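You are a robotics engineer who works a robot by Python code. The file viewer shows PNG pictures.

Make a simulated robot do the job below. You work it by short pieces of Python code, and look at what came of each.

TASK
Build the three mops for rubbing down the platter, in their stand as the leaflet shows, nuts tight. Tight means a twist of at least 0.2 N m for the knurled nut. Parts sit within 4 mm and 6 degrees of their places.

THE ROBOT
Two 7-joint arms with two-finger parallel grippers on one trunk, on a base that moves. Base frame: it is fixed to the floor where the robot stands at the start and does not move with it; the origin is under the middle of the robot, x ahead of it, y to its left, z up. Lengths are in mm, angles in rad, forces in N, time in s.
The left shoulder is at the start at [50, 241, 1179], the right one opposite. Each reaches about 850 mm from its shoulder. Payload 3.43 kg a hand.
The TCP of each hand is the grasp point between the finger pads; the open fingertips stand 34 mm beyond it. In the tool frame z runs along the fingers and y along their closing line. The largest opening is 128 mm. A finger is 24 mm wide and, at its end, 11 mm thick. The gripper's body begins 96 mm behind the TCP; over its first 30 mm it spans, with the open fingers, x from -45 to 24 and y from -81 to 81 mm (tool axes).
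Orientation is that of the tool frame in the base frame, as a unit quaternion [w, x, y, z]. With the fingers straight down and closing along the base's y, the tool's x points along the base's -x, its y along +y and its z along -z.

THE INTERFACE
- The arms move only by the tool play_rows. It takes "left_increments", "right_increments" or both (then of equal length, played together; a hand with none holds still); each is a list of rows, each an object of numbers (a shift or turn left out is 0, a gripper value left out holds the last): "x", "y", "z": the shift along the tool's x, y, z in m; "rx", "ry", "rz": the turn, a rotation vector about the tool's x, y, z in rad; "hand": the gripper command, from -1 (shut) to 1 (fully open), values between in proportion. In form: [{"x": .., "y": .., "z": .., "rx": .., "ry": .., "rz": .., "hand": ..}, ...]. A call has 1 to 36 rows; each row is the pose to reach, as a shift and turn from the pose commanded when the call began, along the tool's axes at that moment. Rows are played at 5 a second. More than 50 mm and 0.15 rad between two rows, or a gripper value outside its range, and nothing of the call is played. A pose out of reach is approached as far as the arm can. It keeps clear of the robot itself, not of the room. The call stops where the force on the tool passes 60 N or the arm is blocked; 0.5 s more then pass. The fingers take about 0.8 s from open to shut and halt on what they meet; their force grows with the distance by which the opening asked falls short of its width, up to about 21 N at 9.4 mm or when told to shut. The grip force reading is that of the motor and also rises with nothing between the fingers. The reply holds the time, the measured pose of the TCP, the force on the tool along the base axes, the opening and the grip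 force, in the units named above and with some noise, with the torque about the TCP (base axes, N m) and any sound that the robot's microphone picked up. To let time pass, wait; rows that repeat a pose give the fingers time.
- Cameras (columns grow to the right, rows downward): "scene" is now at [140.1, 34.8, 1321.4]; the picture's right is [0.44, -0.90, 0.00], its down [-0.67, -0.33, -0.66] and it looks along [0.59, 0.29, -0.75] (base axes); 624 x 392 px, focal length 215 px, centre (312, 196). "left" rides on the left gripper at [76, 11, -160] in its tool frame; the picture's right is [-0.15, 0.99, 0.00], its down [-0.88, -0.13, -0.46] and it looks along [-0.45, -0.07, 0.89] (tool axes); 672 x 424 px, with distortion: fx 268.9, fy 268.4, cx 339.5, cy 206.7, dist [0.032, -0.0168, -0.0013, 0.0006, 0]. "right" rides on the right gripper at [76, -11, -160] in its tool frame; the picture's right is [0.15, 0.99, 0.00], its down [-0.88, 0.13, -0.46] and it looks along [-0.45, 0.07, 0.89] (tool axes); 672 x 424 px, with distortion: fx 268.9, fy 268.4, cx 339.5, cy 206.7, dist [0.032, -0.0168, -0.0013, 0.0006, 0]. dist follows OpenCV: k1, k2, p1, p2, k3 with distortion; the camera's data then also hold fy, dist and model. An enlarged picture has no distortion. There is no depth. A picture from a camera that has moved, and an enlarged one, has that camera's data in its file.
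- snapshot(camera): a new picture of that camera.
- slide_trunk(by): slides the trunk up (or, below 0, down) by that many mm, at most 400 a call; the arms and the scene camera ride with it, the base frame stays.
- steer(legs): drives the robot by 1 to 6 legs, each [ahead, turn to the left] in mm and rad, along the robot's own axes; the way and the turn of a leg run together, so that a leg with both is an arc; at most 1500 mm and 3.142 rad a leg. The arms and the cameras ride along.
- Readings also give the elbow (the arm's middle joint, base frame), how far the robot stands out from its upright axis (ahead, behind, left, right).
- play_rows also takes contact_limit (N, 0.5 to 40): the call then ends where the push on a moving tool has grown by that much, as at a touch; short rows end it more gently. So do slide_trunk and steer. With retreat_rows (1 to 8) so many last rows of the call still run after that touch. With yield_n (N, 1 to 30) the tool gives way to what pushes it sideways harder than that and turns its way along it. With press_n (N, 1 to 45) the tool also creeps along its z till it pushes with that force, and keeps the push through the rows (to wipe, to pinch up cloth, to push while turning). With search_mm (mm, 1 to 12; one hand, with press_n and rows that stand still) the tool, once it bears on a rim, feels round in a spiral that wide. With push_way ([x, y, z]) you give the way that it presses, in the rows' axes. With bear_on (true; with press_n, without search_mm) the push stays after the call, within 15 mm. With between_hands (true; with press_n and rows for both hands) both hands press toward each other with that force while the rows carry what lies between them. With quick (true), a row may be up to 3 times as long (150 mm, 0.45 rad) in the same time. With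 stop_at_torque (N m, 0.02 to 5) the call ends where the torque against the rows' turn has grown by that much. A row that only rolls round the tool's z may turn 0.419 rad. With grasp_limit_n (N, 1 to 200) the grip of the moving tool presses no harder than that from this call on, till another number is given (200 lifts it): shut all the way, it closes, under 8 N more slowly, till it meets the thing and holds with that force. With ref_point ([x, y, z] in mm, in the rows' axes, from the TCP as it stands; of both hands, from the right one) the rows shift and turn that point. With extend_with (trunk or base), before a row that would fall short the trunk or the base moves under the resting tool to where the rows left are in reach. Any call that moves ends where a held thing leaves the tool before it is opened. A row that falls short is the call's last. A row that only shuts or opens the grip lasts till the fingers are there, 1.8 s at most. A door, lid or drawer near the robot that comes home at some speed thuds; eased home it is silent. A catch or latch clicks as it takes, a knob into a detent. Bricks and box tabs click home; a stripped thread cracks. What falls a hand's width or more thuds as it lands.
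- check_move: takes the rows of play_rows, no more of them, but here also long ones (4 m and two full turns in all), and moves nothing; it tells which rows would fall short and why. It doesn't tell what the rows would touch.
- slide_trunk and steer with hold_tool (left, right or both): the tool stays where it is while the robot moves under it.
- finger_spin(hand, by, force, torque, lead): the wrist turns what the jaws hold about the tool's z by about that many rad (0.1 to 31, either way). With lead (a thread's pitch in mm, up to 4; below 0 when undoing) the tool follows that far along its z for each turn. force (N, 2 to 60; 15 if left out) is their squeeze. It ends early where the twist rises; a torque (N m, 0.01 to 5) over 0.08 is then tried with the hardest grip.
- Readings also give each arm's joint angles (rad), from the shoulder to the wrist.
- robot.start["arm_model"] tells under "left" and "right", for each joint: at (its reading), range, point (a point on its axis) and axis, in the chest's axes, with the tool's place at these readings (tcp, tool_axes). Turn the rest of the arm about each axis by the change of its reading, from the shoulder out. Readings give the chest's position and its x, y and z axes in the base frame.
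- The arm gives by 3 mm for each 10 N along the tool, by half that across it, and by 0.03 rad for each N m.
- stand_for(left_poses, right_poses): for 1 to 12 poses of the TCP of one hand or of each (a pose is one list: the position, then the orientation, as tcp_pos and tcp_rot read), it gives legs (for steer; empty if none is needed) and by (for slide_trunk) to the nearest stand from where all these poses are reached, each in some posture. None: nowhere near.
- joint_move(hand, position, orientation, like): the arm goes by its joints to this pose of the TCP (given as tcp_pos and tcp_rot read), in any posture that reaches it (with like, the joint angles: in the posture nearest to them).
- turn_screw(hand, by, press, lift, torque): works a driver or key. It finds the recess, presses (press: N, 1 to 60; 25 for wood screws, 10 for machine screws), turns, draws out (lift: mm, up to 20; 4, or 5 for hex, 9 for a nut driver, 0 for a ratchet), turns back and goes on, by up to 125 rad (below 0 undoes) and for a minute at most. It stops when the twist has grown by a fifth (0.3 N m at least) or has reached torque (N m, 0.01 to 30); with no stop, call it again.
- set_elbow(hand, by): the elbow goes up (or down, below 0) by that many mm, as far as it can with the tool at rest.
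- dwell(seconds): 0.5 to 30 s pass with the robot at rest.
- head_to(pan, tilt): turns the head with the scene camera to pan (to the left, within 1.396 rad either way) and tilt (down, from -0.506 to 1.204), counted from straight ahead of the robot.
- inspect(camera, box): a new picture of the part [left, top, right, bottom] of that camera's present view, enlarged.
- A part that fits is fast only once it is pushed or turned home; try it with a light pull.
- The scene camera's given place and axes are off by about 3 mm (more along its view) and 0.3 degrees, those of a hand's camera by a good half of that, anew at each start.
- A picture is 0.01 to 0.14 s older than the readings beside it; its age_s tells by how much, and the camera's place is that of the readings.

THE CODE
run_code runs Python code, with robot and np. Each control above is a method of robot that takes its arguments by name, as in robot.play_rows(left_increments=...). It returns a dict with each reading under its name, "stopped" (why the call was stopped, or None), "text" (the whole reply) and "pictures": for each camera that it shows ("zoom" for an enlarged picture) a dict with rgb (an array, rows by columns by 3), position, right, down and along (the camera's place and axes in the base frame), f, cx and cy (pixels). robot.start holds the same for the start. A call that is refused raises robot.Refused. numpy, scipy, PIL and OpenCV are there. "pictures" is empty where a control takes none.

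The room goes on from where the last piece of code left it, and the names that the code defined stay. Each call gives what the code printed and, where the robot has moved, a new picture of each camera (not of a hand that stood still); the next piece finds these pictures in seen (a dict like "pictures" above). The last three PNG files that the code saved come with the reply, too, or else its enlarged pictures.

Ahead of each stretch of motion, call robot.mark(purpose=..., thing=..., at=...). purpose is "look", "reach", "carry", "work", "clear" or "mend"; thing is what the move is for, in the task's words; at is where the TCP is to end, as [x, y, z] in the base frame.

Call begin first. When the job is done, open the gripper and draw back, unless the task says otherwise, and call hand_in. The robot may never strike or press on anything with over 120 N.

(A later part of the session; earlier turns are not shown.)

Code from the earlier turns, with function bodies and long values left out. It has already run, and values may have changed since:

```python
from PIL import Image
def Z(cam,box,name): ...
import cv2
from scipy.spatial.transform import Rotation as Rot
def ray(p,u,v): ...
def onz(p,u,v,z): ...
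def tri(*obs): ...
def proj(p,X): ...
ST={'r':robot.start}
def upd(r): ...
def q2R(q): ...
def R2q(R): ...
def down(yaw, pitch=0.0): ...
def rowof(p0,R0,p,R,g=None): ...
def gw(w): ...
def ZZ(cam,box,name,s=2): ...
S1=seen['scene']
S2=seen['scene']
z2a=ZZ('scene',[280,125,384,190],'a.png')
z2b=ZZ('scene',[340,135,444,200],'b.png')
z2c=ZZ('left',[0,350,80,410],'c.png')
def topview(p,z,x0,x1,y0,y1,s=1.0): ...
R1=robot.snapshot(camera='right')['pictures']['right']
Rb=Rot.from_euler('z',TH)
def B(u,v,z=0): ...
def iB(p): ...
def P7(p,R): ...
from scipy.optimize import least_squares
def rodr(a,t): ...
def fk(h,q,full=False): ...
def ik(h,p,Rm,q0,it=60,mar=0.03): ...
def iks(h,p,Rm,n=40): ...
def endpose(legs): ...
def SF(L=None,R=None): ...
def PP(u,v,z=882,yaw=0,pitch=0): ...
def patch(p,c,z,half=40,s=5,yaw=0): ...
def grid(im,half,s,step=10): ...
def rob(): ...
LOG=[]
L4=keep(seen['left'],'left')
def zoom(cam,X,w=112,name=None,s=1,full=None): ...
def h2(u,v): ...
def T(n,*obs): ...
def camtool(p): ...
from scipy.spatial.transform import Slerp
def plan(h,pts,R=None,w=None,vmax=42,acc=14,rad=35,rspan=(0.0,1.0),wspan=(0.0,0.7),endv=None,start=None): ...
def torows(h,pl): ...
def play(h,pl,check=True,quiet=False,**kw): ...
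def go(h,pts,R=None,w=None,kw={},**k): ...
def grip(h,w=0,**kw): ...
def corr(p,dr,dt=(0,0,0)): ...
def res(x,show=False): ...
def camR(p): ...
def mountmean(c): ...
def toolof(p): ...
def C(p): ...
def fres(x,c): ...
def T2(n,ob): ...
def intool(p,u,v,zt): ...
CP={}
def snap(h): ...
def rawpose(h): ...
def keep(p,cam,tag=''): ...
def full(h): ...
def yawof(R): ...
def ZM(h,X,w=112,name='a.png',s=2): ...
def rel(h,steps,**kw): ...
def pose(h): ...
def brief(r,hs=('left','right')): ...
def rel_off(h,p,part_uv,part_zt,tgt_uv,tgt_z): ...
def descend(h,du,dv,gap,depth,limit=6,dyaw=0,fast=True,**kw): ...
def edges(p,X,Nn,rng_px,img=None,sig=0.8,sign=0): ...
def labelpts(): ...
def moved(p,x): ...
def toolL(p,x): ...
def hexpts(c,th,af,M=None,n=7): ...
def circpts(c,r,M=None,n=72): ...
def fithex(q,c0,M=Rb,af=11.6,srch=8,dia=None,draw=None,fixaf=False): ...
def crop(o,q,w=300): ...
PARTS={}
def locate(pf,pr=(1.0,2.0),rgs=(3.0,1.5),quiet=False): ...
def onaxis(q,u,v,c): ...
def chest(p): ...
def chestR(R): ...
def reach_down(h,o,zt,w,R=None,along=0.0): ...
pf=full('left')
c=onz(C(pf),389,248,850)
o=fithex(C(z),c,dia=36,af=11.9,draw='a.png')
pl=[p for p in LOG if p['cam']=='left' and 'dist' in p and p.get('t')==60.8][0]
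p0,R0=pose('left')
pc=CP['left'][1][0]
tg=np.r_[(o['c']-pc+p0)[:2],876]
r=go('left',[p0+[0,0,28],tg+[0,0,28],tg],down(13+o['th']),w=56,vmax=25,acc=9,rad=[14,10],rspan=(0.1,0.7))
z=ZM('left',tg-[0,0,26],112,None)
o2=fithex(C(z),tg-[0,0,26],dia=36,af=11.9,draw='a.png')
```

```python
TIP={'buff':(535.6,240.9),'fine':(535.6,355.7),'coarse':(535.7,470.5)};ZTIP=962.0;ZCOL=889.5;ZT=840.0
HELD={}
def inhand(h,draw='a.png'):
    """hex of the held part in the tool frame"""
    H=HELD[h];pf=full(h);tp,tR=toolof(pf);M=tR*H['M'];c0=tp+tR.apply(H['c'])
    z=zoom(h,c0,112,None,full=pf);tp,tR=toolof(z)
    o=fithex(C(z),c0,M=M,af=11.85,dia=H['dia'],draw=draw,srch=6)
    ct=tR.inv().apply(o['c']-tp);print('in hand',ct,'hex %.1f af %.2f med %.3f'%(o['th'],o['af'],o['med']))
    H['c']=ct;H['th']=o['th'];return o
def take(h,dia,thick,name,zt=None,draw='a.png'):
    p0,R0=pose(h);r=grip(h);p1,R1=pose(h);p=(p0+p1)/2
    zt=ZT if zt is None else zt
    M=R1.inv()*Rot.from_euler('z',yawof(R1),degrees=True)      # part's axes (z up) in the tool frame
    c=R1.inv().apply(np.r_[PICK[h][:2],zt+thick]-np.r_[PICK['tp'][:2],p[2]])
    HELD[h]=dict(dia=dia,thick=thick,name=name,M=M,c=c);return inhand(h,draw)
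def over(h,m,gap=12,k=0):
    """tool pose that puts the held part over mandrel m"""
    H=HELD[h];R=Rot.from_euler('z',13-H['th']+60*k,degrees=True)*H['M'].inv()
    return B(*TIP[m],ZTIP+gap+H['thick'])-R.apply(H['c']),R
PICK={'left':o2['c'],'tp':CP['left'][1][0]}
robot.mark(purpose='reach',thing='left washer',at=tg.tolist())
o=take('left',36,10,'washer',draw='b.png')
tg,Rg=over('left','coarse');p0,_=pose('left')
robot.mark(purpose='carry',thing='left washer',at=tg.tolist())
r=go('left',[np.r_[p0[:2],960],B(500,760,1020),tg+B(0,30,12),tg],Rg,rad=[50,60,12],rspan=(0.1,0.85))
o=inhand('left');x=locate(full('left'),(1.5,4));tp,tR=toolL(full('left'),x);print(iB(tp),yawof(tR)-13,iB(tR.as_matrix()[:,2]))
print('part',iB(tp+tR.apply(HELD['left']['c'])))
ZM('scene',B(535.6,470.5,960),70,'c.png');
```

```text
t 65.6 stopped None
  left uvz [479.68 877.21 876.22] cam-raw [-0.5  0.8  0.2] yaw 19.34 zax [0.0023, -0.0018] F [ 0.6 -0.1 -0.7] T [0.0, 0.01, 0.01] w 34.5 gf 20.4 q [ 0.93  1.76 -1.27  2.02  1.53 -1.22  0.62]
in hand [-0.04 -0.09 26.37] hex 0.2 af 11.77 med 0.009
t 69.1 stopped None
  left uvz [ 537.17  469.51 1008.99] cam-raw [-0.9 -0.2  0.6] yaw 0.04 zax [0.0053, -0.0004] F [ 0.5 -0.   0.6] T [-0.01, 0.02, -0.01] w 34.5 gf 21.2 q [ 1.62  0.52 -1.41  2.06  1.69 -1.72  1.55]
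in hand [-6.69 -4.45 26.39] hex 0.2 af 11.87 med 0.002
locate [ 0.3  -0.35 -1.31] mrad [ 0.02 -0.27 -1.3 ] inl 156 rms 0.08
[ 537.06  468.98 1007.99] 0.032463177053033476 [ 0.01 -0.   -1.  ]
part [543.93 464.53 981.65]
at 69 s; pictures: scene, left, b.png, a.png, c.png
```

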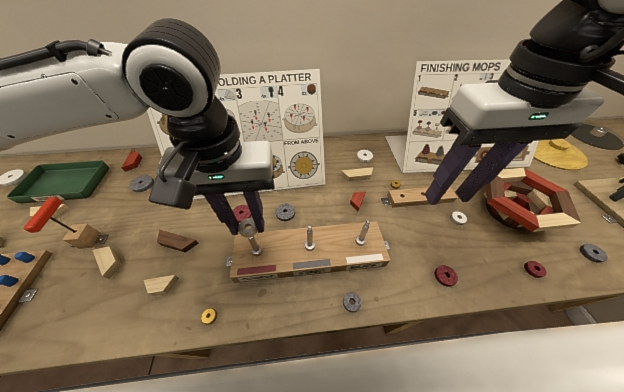

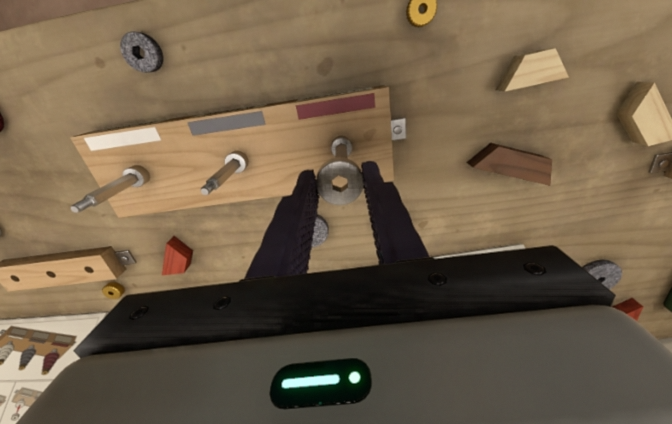

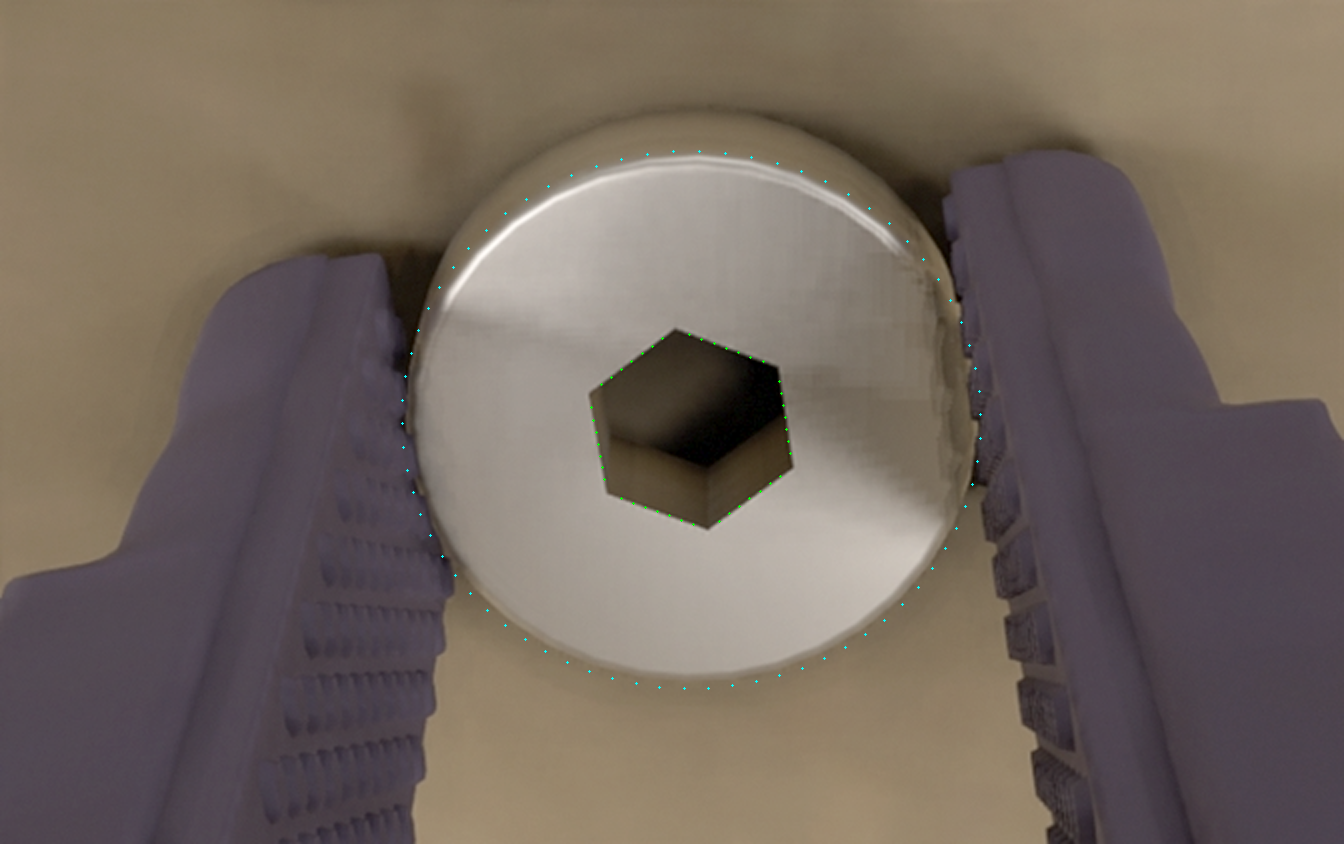

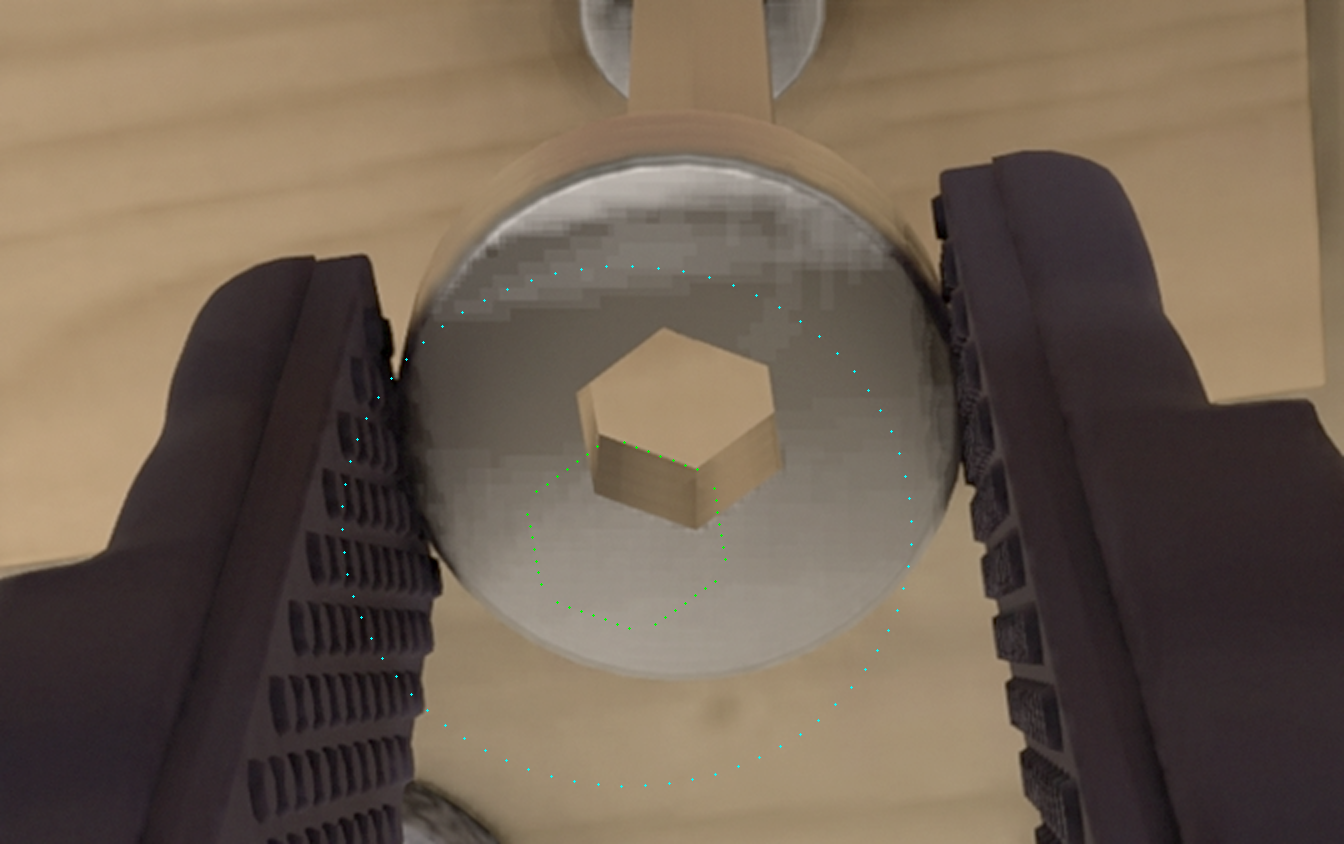

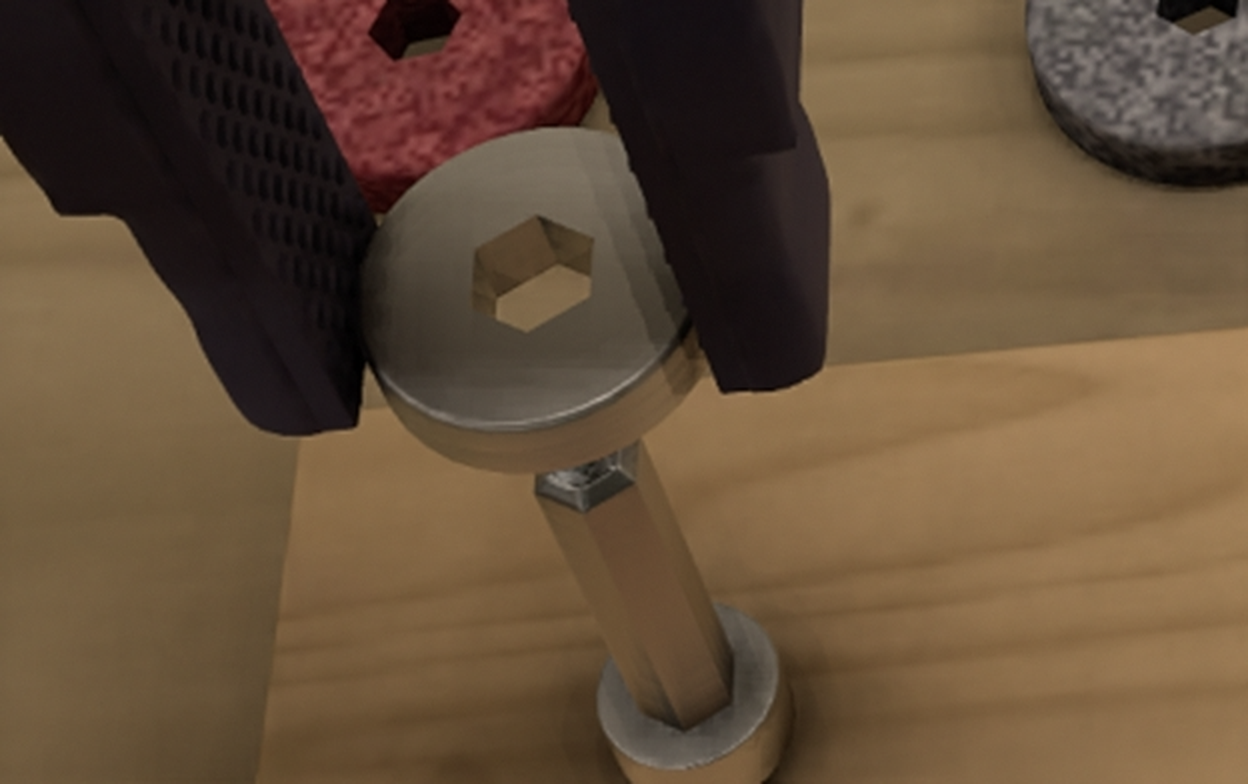

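```python
def fithex(q,c0,M=Rb,af=11.85,srch=8,dia=None,draw=None,fixaf=False,ths=range(-30,30,3)):
    q=dict(q);q['_up']=M.apply([0,0,1.]);s=4;half=srch+8
    g=np.arange(-half,half+1e-6,1/s);A,Bq=np.meshgrid(g,g,indexing='ij')
    uv=proj(q,c0+M.apply(np.c_[A.ravel(),Bq.ravel(),0*A.ravel()])).astype(np.float32).reshape(A.shape+(2,))
    im=cv2.remap(q['rgb'],uv[...,0],uv[...,1],cv2.INTER_LINEAR).astype(np.float32)
    im=np.log(im+8);im=cv2.GaussianBlur(im,(0,0),1.0)
    k=np.arange(-8,8+1e-6,1/s);a,b=np.meshgrid(k,k,indexing='ij');best=(-1e9,)
    for th in ths:
        sc=0
        for j in range(6):
            an=np.radians(th+30+60*j);d=a*np.cos(an)+b*np.sin(an)-af/2;t=-a*np.sin(an)+b*np.cos(an)
            K=(d/0.35*np.exp(-(d/0.35)**2/2)*(abs(t)<af*0.27)).astype(np.float32);K-=(K!=0)*K.sum()/max(1,(K!=0).sum())
            sc=sc+np.sqrt(np.sqrt(sum(cv2.matchTemplate(im[...,c],K,cv2.TM_CCORR)**2 for c in range(3))))
        i,j=np.unravel_index(sc.argmax(),sc.shape)
        if sc[i,j]>best[0]:best=(sc[i,j],g[i]+8,g[j]+8,th)
    x=np.array([best[1],best[2],best[3],af],float)
    ppm=np.linalg.norm(proj(q,c0+M.apply([0,1,0]))-proj(q,c0))
    lg=np.log(q['rgb'].astype(np.float32)+8)*60
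    mod=lambda x:hexpts(c0+M.apply([x[0],x[1],0]),x[2],x[3],M)
    for rg in(0.6,0.4):
        X,N=mod(x);e,n,st=edges(q,X,N,max(2,rg*ppm),img=lg)
        f=lambda x:np.r_[((proj(q,mod(x)[0])-e)*n).sum(1)/ppm/0.08*(st>1),(x[3]-af)/(0.01 if fixaf else 1)]
        so=least_squares(f,x,loss='cauchy');x=so.x
    c=c0+M.apply([x[0],x[1],0]);rms=float(np.median(abs(so.fun))*0.08)
    out=dict(c=c,th=(x[2]+30)%60-30,af=x[3],med=rms,inl=int(((abs(so.fun[:-1])<1.5)&(st>1)).sum()),score=float(best[0]))
    if draw is not None:
        im=cv2.resize((255*(q['rgb']/255.)**0.7).astype(np.uint8),None,fx=2,fy=2,interpolation=cv2.INTER_CUBIC)
        for u,v in proj(q,mod(x)[0]):cv2.circle(im,(int(round(2*u+0.5)),int(round(2*v+0.5))),2,(0,255,0),-1)
        if dia:
            for u,v in proj(q,circpts(c,dia/2,M)[0]):cv2.circle(im,(int(round(2*u+0.5)),int(round(2*v+0.5))),2,(0,255,255),-1)
        out['im']=im
        if draw:Image.fromarray(im).resize((im.shape[1]//2,im.shape[0]//2),Image.LANCZOS).save(draw)
    return out
def inhand(h,draw='a.png',srch=3):
    H=HELD[h];pf=full(h);tp,tR=toolof(pf);M=tR*H['M'];c0=tp+tR.apply(H['c'])
    z=zoom(h,c0,112,None,full=pf);tp,tR=toolof(z)
    o=fithex(C(z),c0,M=M,af=11.85,dia=H['dia'],draw=draw,srch=srch)
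    ct=tR.inv().apply(o['c']-tp);print('in hand',ct,'hex %.1f af %.2f inl %d'%(o['th'],o['af'],o['inl']))
    assert o['inl']>=24 and abs(o['af']-11.85)<0.35,'poor hex fit'
    H['c']=ct;H['th']=o['th'];return o
def offset(h,m):
    pf=full(h);x=locate(pf,(1.5,4));tp,tR=toolL(pf,x);H=HELD[h]
    c=iB(tp+tR.apply(H['c']));Mw=tR*H['M'];vx=Mw.apply([np.cos(np.radians(H['th'])),np.sin(np.radians(H['th'])),0])
    ang=(np.degrees(np.arctan2(vx[1],vx[0]))-13+30)%60-30
    d=(TIP[m][0]-c[0],TIP[m][1]-c[1],c[2]-H['thick']-ZTIP,-ang)
    print('part',c,'offset du %.2f dv %.2f gap %.1f dyaw %.1f'%d,'tilt',np.round(iB(Mw.apply([0,0,1]))[:2],3).tolist());return d
STACK={m:ZCOL for m in TIP}
def thread_on(h,m,d,limit=7):
    du,dv,gap,dy=d;way=ZTIP-STACK[m];st=[]
    for f,z in((0.6,0.25),(1,0.55),(1,0.85)):st.append((du*f,dv*f,-gap*z,dy*f))
    z=gap*0.85
    while z<gap+way+4:
        z=min(z+(4 if z<gap+20 else 5),gap+way+4);st.append((du,dv,-z,dy))
    z0=pose(h)[0][2];r=rel(h,st,contact_limit=limit);print('went',z0-pose(h)[0][2],'of',gap+way);return z0-pose(h)[0][2]-(gap+way)
HELD['left']['c']=np.array([-0.04,-0.09,26.37]);o=inhand('left');d=offset('left','coarse')
e=thread_on('left','coarse',d)
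ZM('scene',B(535.6,470.5,900),70,'c.png',1);
```

```text
in hand [-0.01 -0.06 26.37] hex 0.2 af 11.92 inl 39
locate [ 0.3  -0.35 -1.31] mrad [ 0.02 -0.27 -1.3 ] inl 156 rms 0.08
part [537.25 468.91 981.62] offset du -1.55 dv 1.59 gap 9.6 dyaw -0.2 tilt [-0.005, -0.002]
t 73.5 stopped None
  left uvz [534.96 471.93 925.07] cam-raw [-0.1  2.2  0.9] yaw 0.06 zax [0.0025, -0.0016] F [0.4 0.2 3.4] T [-0.01, 0.01, 0.01] w 34.5 gf 21.2 q [ 1.46  0.55 -1.53  2.09  1.48 -1.6   1.54]
went 83.92370485171296 of 82.11871339146501
at 74 s; pictures: scene, left, a.png, c.png
```

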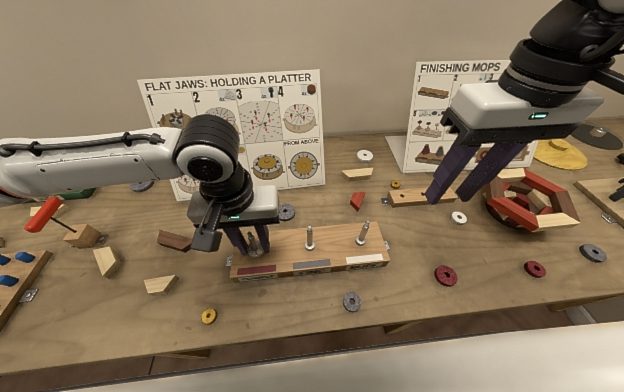

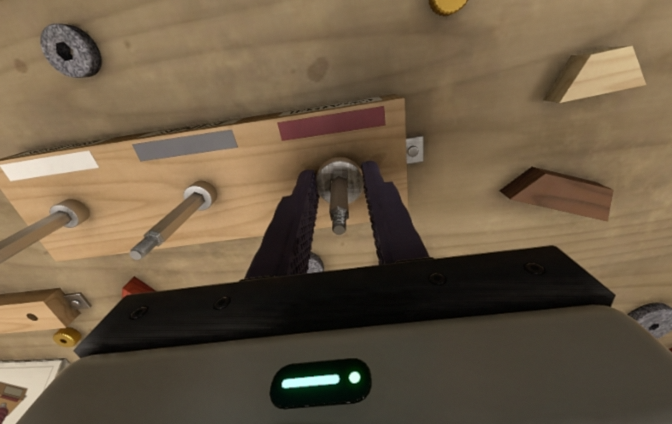

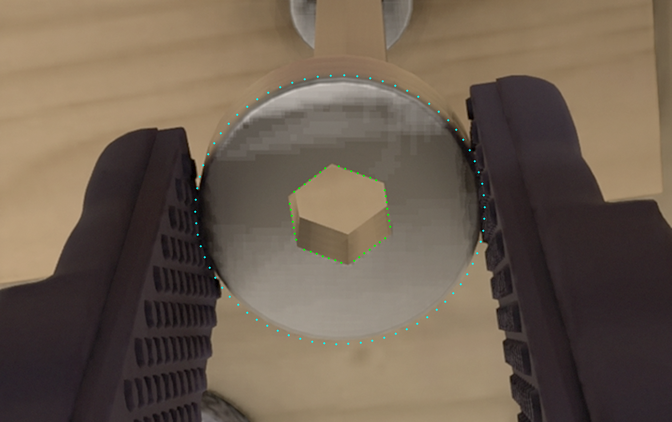

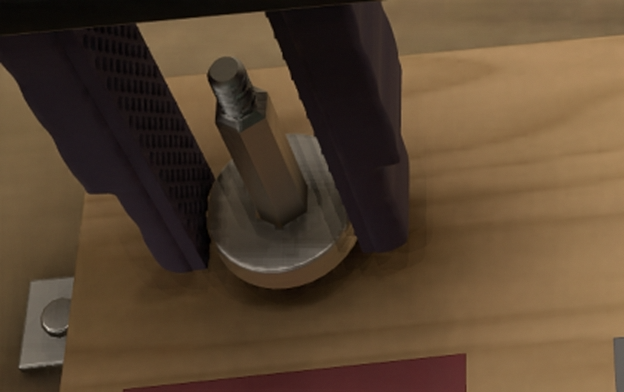

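```python
STACK['coarse']+=10
tg=B(535,520,1085)
robot.mark(purpose='clear',thing='left washer',at=tg.tolist())
r=grip('left',58);p0,_=pose('left')
r=go('left',[p0+[0,0,100],tg],down(13),rad=25)
print('far washer',iB(onz(z2c,*h2(8,543),850)),iB(onz(z2a,*h2(700,232),850)))
print('far white',iB(onz(C(LOG[[i for i,p in enumerate(LOG) if p['cam']=='right' and 'dist' in p and 't' not in p][-1]]),9.3,335.7,852)))
def onu(p,u,v,uu):
    o,d=ray(p,u,v);o=iB(o);d=iB(d);return o+d*(uu-o[0])/d[0]
print('shelf',onu(R1,430,163,415),onu(S1,400,294,415))
print('wall',[iB(onz(S2,u,v,0)) for u,v in((425,301),(478,338),(385,272))],[iB(onz(R1,u,v,0)) for u,v in((160,92),(182,150),(140,10))])
print('bench end',iB(onz(z2b,*h2(530,222),840)),iB(onz(z2b,*h2(920,380),840)),iB(onz(z2a,*h2(670,130),840)))
ps=keep(robot.snapshot(camera='scene')['pictures']['scene'],'scene');xs=locate(ps,(3,6),(4,3,1.5))
zoom('scene',B(536,470,900),70,'a.png',full=ps);
```

```text
t 74.3 stopped None
  left uvz [535.75 471.95 924.14] cam-raw [-1.2 -0.2  0.5] yaw -0.47 zax [0.0037, -0.0021] F [-0.8 -0.4  0.3] T [-0.01, 0.01, 0.0] w 57.7 gf 0.0 q [ 1.46  0.55 -1.53  2.09  1.47 -1.6   1.53]
t 76.4 stopped None
  left uvz [ 533.91  518.73 1084.9 ] cam-raw [-2.5  1.3 -1. ] yaw -0.01 zax [-0.0048, -0.0025] F [-0.5  0.7  0.2] T [-0.02, 0.0, 0.0] w 57.7 gf 0.0 q [ 1.83  0.68 -1.4   2.06  1.92 -1.76  1.44]
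far washer [ 866.7  -939.81  850.  ] [ 869.55 -921.46  850.  ]
far white [ 758.81 -932.25  852.  ]
shelf [415.   -72.69 583.51] [ 415.   -214.88  616.85]
wall [array([  166.27, -1049.89,     0.  ]), array([ -123.61, -1067.68,     0.  ]), array([  449.02, -1040.19,     0.  ])] [array([  193.75, -1108.2 ,     0.  ]), array([  455.63, -1103.23,     0.  ]), array([ -101.54, -1072.15,     0.  ])]
bench end [  647.95 -1031.56   840.  ] [  468.37 -1025.92   840.  ] [  980.37 -1019.93   840.  ]
locate [-0.77 -7.74 -0.91] mrad [-0.41 -0.45 -1.69] inl 133 rms 0.17
at 76 s; pictures: scene, left, a.png
```

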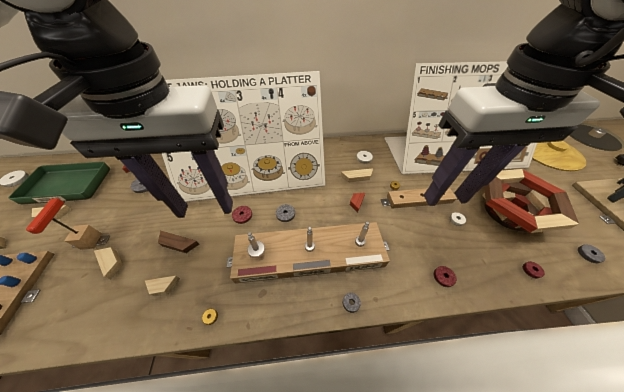

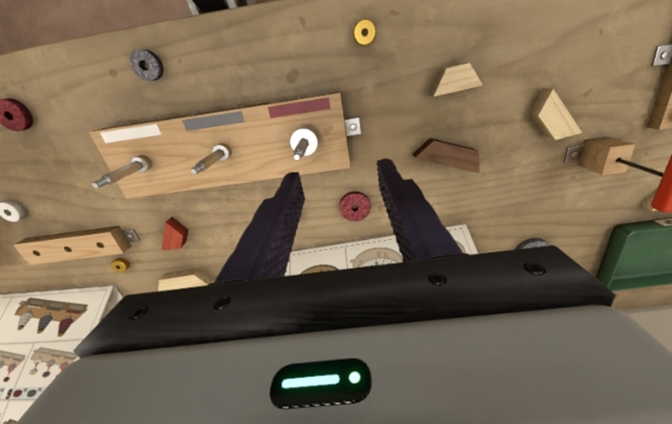

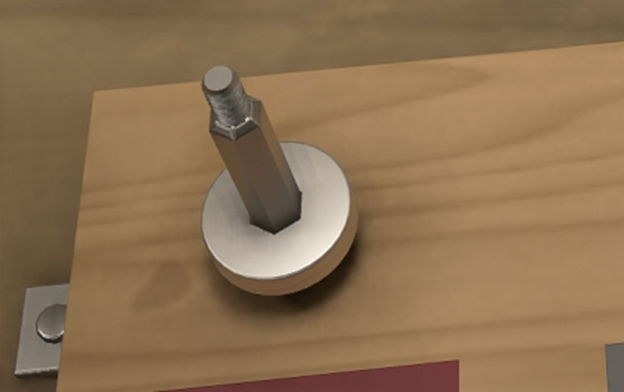

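```python
def solve_legs(kind,goal,r1,r2):
    """arc (reverse), straight, arc (forward) from the present pose to goal=(u,v,hd); kind=+1 passes through a heading to the left"""
    def mk(x):
        u,v,hd=rob();t1=np.radians(x[0]-hd);t2=np.radians(goal[2]-x[0])
        return [[float(-abs(t1)*r1),float(t1)],[float(x[1]),0.0],[float(abs(t2)*r2),float(t2)]]
    def f(x):
        X,Y,h=endpose(mk(x));return iB([X,Y,0])[:2]-goal[:2]
    s=least_squares(f,[90*kind,kind*(goal[1]-rob()[1])]);return mk(s.x)
legs=solve_legs(1,np.array([168,-545,30.]),70,80);print(legs)
robot.mark(purpose='reach',thing='washers at the right end',at=B(868,-935,876).tolist())
r=upd(robot.steer(legs=legs));print(r['stopped'],rob(),r['stands out'])
r=upd(robot.head_to(pan=-0.55,tilt=0.75))
```

```text
[[-111.8737490907601, 1.5981964155822872], [-929.8938423196463, 0.0], [85.25638697797804, -1.0657048372247255]]
None (np.float64(164.51563784349835), np.float64(-548.567721348009), np.float64(29.513468398707083)) [399.0, 280.0, 483.0, 572.0]
at 89 s; pictures: scene, right, left
```

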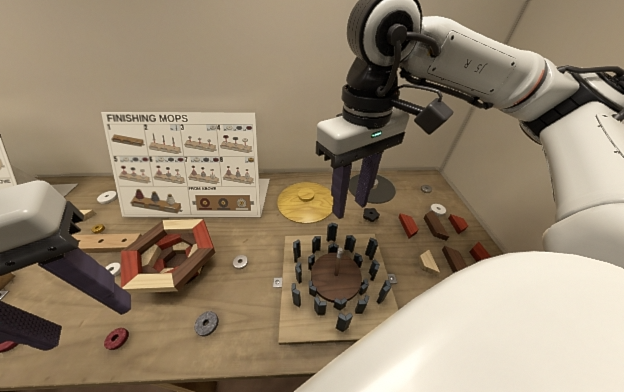

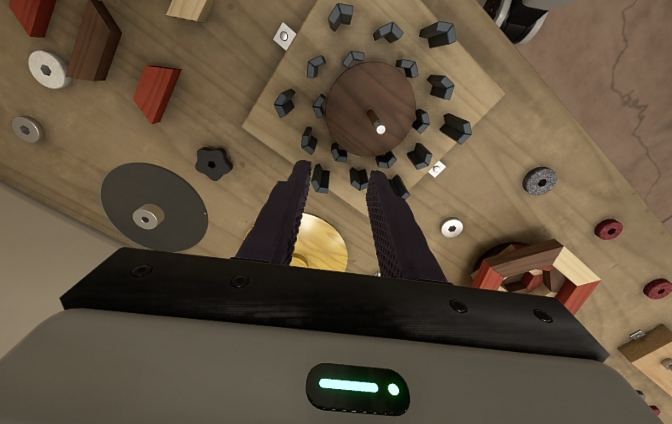

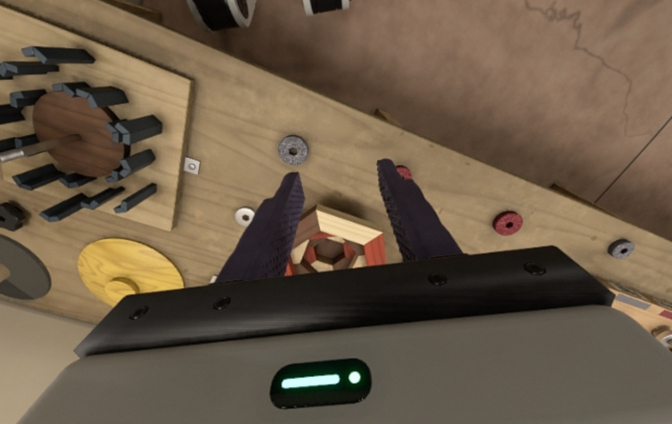

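```python
def find(h,c,dia,name=None,srch=8,x=None,w=112):
    pf=full(h) if h!='scene' else keep(robot.snapshot(camera='scene')['pictures']['scene'],'scene')
    z=zoom(h,c,w,None,full=pf);q=C(z) if x is None else moved(C(z),x)
    o=fithex(q,np.array(c,float),dia=dia,draw='',srch=srch);o['q']=q
    print(name,h,iB(o['c']),'hex %.1f af %.2f inl %d'%(o['th'],o['af'],o['inl']))
    return o
def sheet(os_,name='a.png'):
    ims=[cv2.resize(o['im'],(448,283),interpolation=cv2.INTER_AREA) for o in os_]
    while len(ims)%3:ims.append(ims[0]*0)
    Image.fromarray(np.vstack([np.hstack(ims[i:i+3]) for i in range(0,len(ims),3)])).save(name)
pr_=C(full('right'));pl_=C(full('left'));L=[]
for n,uv,z,dia in(('washFR',(28,129),850,36),('white3',(48,69),852,43),('washR',(452,228),850,36),('grey3',(540,180),852,43),('red4',(609,229),852,35)):
    PARTS[n]=find('right',onz(pr_,*uv,z),dia,n);L.append(PARTS[n])
L.append(find('left',PARTS['grey3']['c'],43,'grey3'));sheet(L)
S5=keep(seen['scene'],'scene');R5=full('right');L5=full('left')
zs=ZZ('scene',[380,150,500,226],'b.png');zb_=ZZ('right',[430,195,610,308],'c.png')
print('back wall',[iB(onz(pr_,u,v,840)) for u,v in((0,183),(100,238))])
```

```text
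washFR right [ 862.8  -943.81  850.  ] hex -27.0 af 11.91 inl 41
white3 right [ 761.51 -936.07  852.  ] hex -9.4 af 11.88 inl 42
washR right [ 601.65 -350.45  850.  ] hex 22.1 af 11.83 inl 42
grey3 right [ 462.75 -309.49  852.  ] hex 20.3 af 11.86 inl 42
red4 right [ 442.3  -141.64  852.  ] hex -14.2 af 11.91 inl 42
grey3 left [ 462.67 -309.29  852.  ] hex 20.6 af 11.76 inl 41
back wall [array([ 988.71, -967.53,  840.  ]), array([ 996.97, -810.85,  840.  ])]
at 89 s; pictures: a.png, b.png, c.png
```

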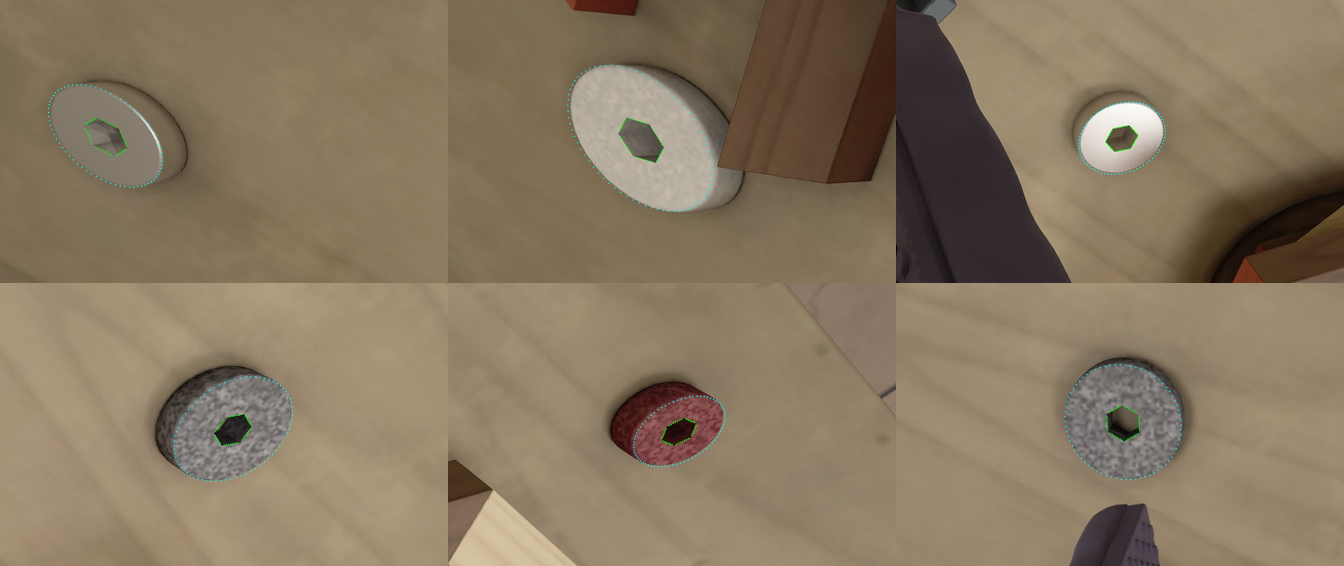

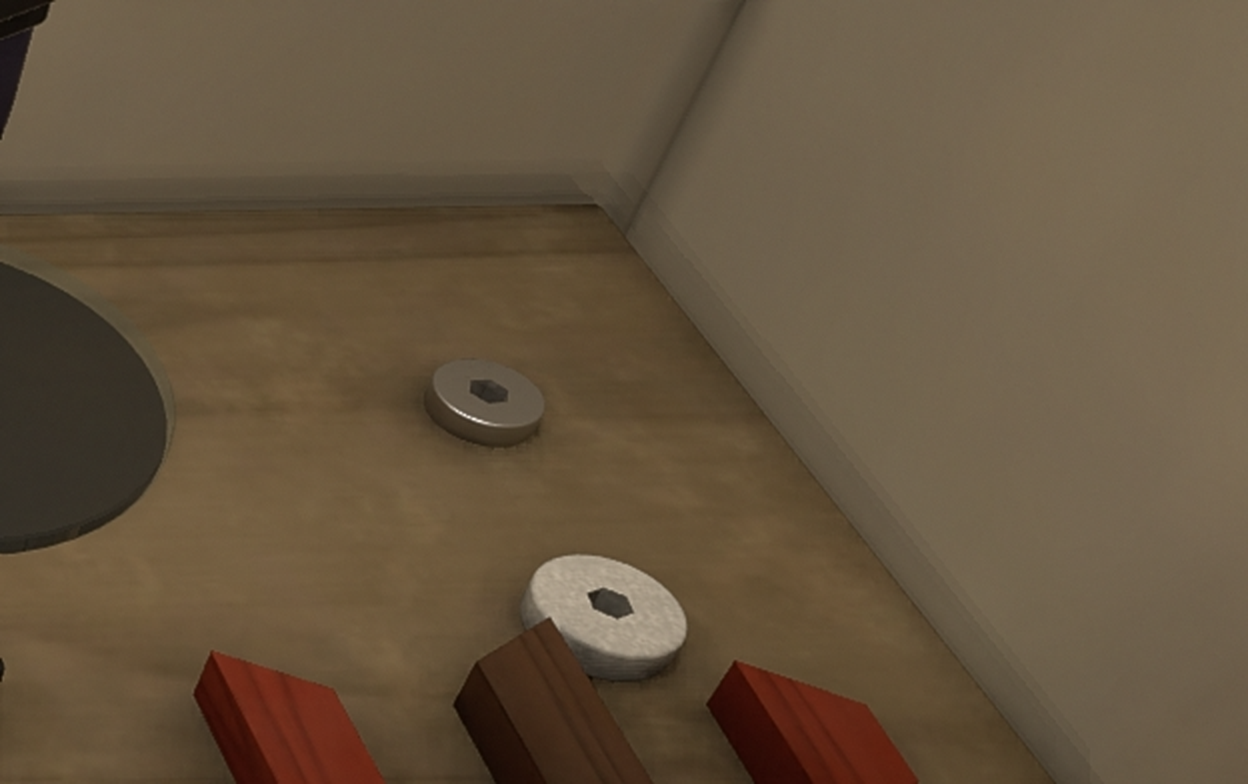

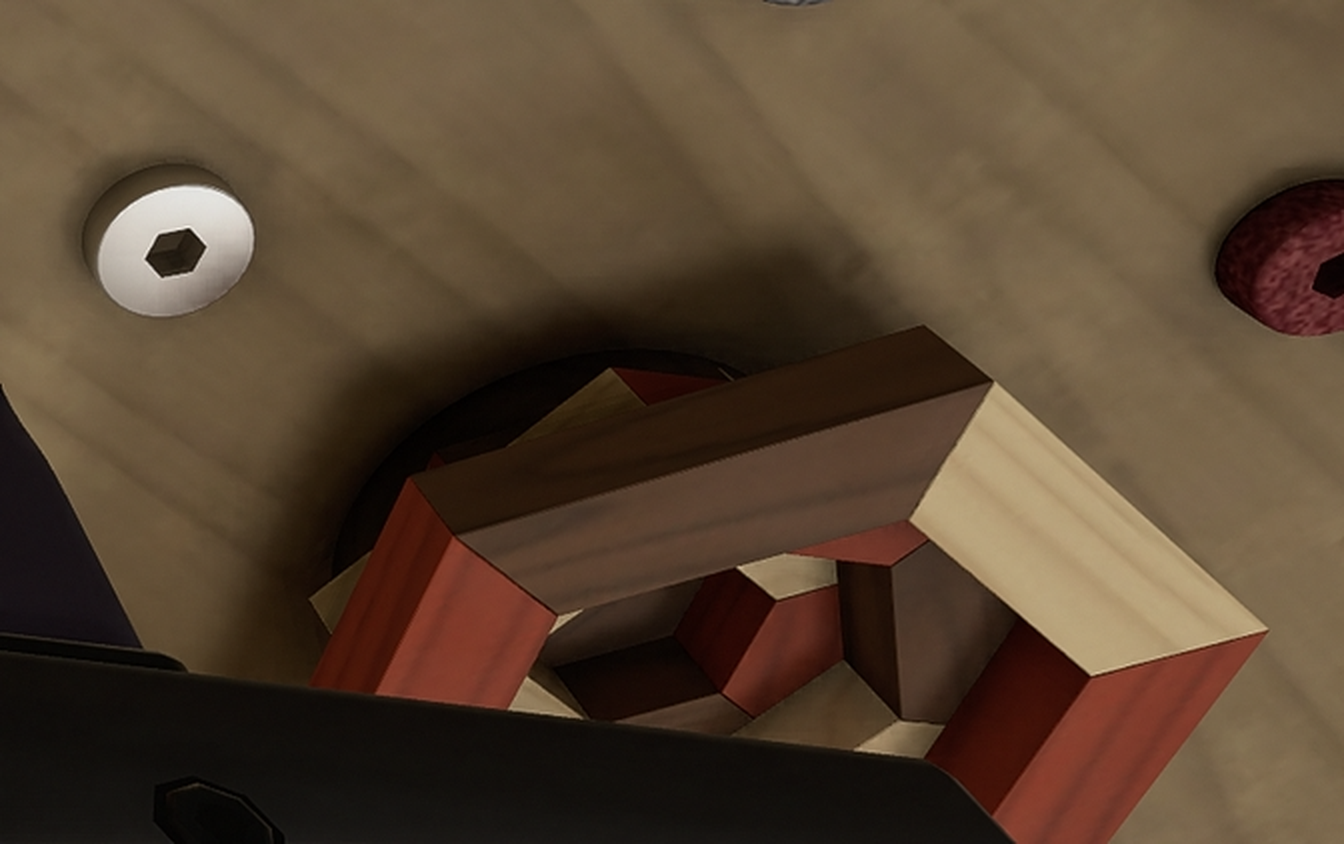

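```python
def az2(a,b):
    (o1,d1),(o2,d2)=a,b;t=np.linalg.solve(np.c_[d1[:2],-d2[:2]],(o2-o1)[:2]);return iB(o1+d1*t[0])
print('scene check: washer',iB(onz(zs,*h2(489,390),850)),'bench corner',iB(onz(zs,*h2(598,205),840)))
print('wall corner',az2(ray(zs,*h2(690,110)),ray(z2a,*h2(692,40))),az2(ray(zs,*h2(690,110)),ray(z2c,*h2(193,838))))
for u in (1000,1010,1020):print(onu(zs,*h2(690,110),u))
zb_=keep(zb_,'right')
print('bowl vertex',iB(tri((C(zb_),*h2(456,536)),(S5,214.5,249))[0]),iB(tri((C(zb_),*h2(994,381)),(S5,176,282))[0]))
print([iB(onz(C(zb_),*h2(u,v),z)) for u,v,z in((456,536,930),(412,476,908),(310,599,885))])
print('jig rod',iB(tri((C(R5),380,129),(S5,340,250))[0]))
```

```text
scene check: washer [ 863.18 -930.72  850.  ] bench corner [  979.27 -1025.76   840.  ]
wall corner [ 1015.6  -1071.49   857.63] [  987.09 -1048.99   877.04]
[ 1000.   -1059.18   868.25]
[ 1010.   -1067.07   861.44]
[ 1020.   -1074.96   854.63]
bowl vertex [ 600.54 -294.31  904.72] [ 512.8  -250.31  916.2 ]
[array([ 595.58, -320.46,  930.  ]), array([ 596.29, -316.54,  908.  ]), array([ 637.42, -282.9 ,  885.  ])]
jig rod [ 548.07 -580.76  963.4 ]
at 89 s; pictures: none, as the robot has not moved
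```

```python
def stretch(h,pl,n):
    p0,R0=pose(h);P=np.array([p0]+[a[0] for a in pl]);sl=Slerp(np.arange(len(P)),Rot.concatenate([R0]+[a[1] for a in pl]));out=[]
    for t in np.linspace(0,len(pl),n+1)[1:]:
        out.append((np.array([np.interp(t,np.arange(len(P)),P[:,j]) for j in range(3)]),sl(min(t,len(pl))),pl[int(np.ceil(t-1e-9))-1][2]))
    return out
def play2(pl,pr,dry=False,**kw):
    n=max(len(pl),len(pr));pl=stretch('left',pl,n);pr=stretch('right',pr,n)
    a=dict(left_increments=torows('left',pl),right_increments=torows('right',pr))
    t=robot.check_move(**a)['text']
    if dry or 'every row is in reach' not in t: print(n,t);assert dry;return
    r=upd(robot.play_rows(**a,**kw));brief(r)
    ex=[l for l in r['text'].split('\n') if not l.startswith(('left','right','time_s','trunk travel','robot x','stands out','chest','head pan'))]
    if ex:print('>>',ex)
    print('elbows',iB(r['left_elbow']),iB(r['right_elbow']))
    return r
ZG=876.3
tR_=np.r_[PARTS['washFR']['c'][:2],ZG];tL_=np.r_[PARTS['washR']['c'][:2],ZG]
pr=plan('right',[B(790,-690,1060),np.r_[tR_[:2],975],tR_],down(13-27),w=58,rad=[70,45],rspan=(0.05,0.75))
pl=plan('left',[np.r_[tL_[:2],1030],tL_],down(13+82),w=56,rad=40,rspan=(0,0.6))
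robot.mark(purpose='reach',thing='the two washers at the right',at=tR_.tolist())
r=play2(pl,pr)
oL=find('left',PARTS['washR']['c'],36,'washR');oR=find('right',PARTS['washFR']['c'],36,'washFR');sheet([oL,oR])
print(iB(oL['c']-CP['left'][1][0]),iB(oR['c']-CP['right'][1][0]))
```

```text
t 93.0 stopped None
  left uvz [ 600.56 -350.33  874.83] cam-raw [ 1.1 -0.2  0.7] yaw 81.93 zax [-0.0015, 0.0039] F [-0.2 -1.2 -0.4] T [0.01, -0.01, 0.02] w 55.7 gf 0.1 q [ 1.51  0.02 -1.74  1.25  1.56 -1.39  2.15]
  right uvz [ 863.75 -943.71  875.23] cam-raw [ 0.2 -0.9  0.7] yaw -26.98 zax [0.002, 0.0031] F [-0.6 -0.5  0.1] T [-0.02, -0.03, 0.03] w 57.6 gf 0.1 q [ 1.29  1.27 -1.47  0.78 -1.51  1.4  -2.65]
elbows [ 365.8  -174.15 1165.2 ] [ 564.93 -930.63 1162.5 ]
washR left [ 601.15 -350.37  850.  ] hex 22.5 af 11.73 inl 42
washFR right [ 864.89 -944.91  850.  ] hex -26.9 af 11.94 inl 42
[  0.02   0.04 -25.16] [  1.04  -0.75 -25.55]
at 93 s; pictures: scene, right, left, a.png
```

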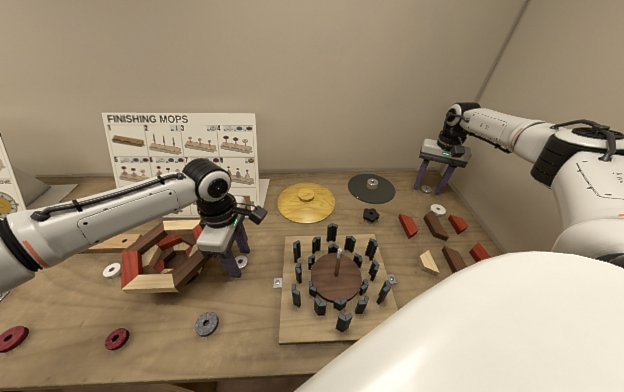

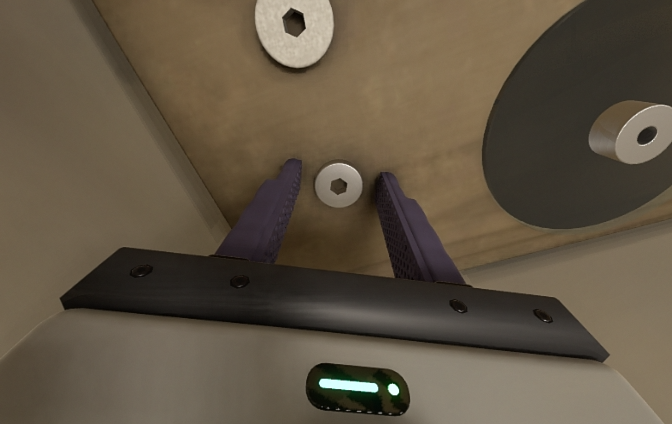

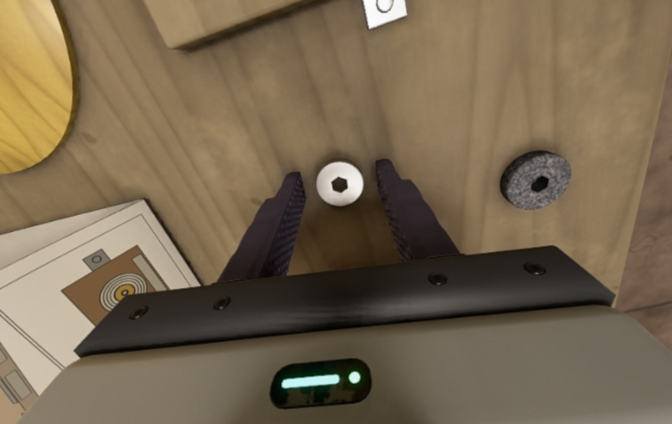

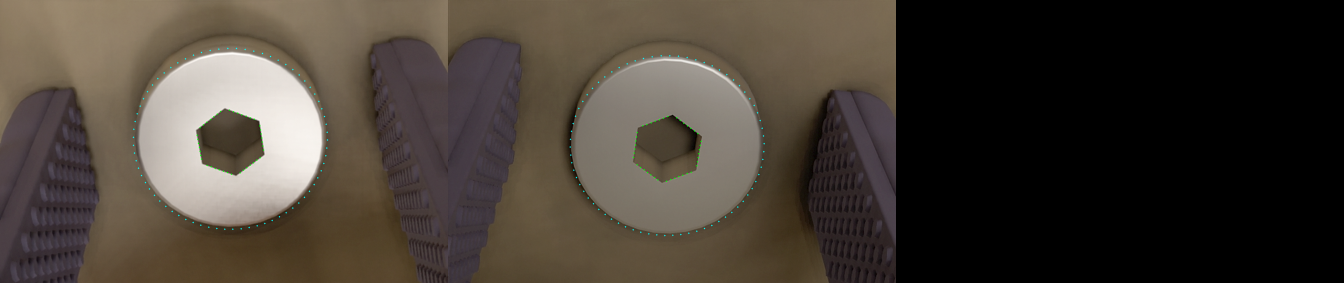

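```python
zw3=ZM('right',PARTS['white3']['c'],200,'b.png',1);R6=full('right')
def register(h,o,pc,p0,dia,thick,name):
    p1,R1=pose(h);z=(p0[2]+p1[2])/2
    M=R1.inv()*Rot.from_euler('z',yawof(R1),degrees=True)
    c=R1.inv().apply(np.r_[(o['c']-pc)[:2],ZT+thick-z]);c[1]=0
    HELD[h]=dict(dia=dia,thick=thick,name=name,M=M,c=c);return inhand(h,'',srch=4)
def take(h,o,dia,thick,name):
    p0=pose(h)[0];pc=CP[h][1][0];grip(h);return register(h,o,pc,p0,dia,thick,name)
def take2(oL,oR,aL,aR):
    s={h:(CP[h][1][0] if pose(h) else None,pose(h)[0]) for h in('left','right')}
    r=upd(robot.play_rows(left_increments=[dict(hand=-1.0)],right_increments=[dict(hand=-1.0)]));brief(r)
    return register('left',oL,*s['left'],*aL),register('right',oR,*s['right'],*aR)
def CH(x,y,z):
    X,Y,h=ST['r']['robot x, y, heading'];return np.array([X+x*np.cos(h)-y*np.sin(h),Y+x*np.sin(h)+y*np.cos(h),z])
def hd():return np.degrees(ST['r']['robot x, y, heading'][2])
sheet(take2(oL,oR,(36,10,'washer'),(36,10,'washer')))
```

```text
t 94.2 stopped None
  left uvz [ 600.58 -350.27  875.09] cam-raw [ 1.1 -0.2  0.8] yaw 81.93 zax [-0.0011, 0.0039] F [ 0.7 -0.2  0.3] T [0.0, 0.03, -0.01] w 34.7 gf 21.1 q [ 1.51  0.02 -1.74  1.25  1.56 -1.39  2.15]
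  right uvz [ 863.68 -943.97  875.35] cam-raw [ 0.2 -0.8  0.7] yaw -26.99 zax [0.0022, 0.003] F [0.  0.2 0.2] T [-0.01, -0.03, -0.01] w 34.9 gf 20.8 q [ 1.29  1.27 -1.47  0.78 -1.51  1.4  -2.65]
in hand [ 0.24  0.01 24.96] hex 0.5 af 11.70 inl 42
in hand [-1.09 -0.12 25.29] hex 0.2 af 11.91 inl 42
at 94 s; pictures: scene, right, left, b.png, a.png
```

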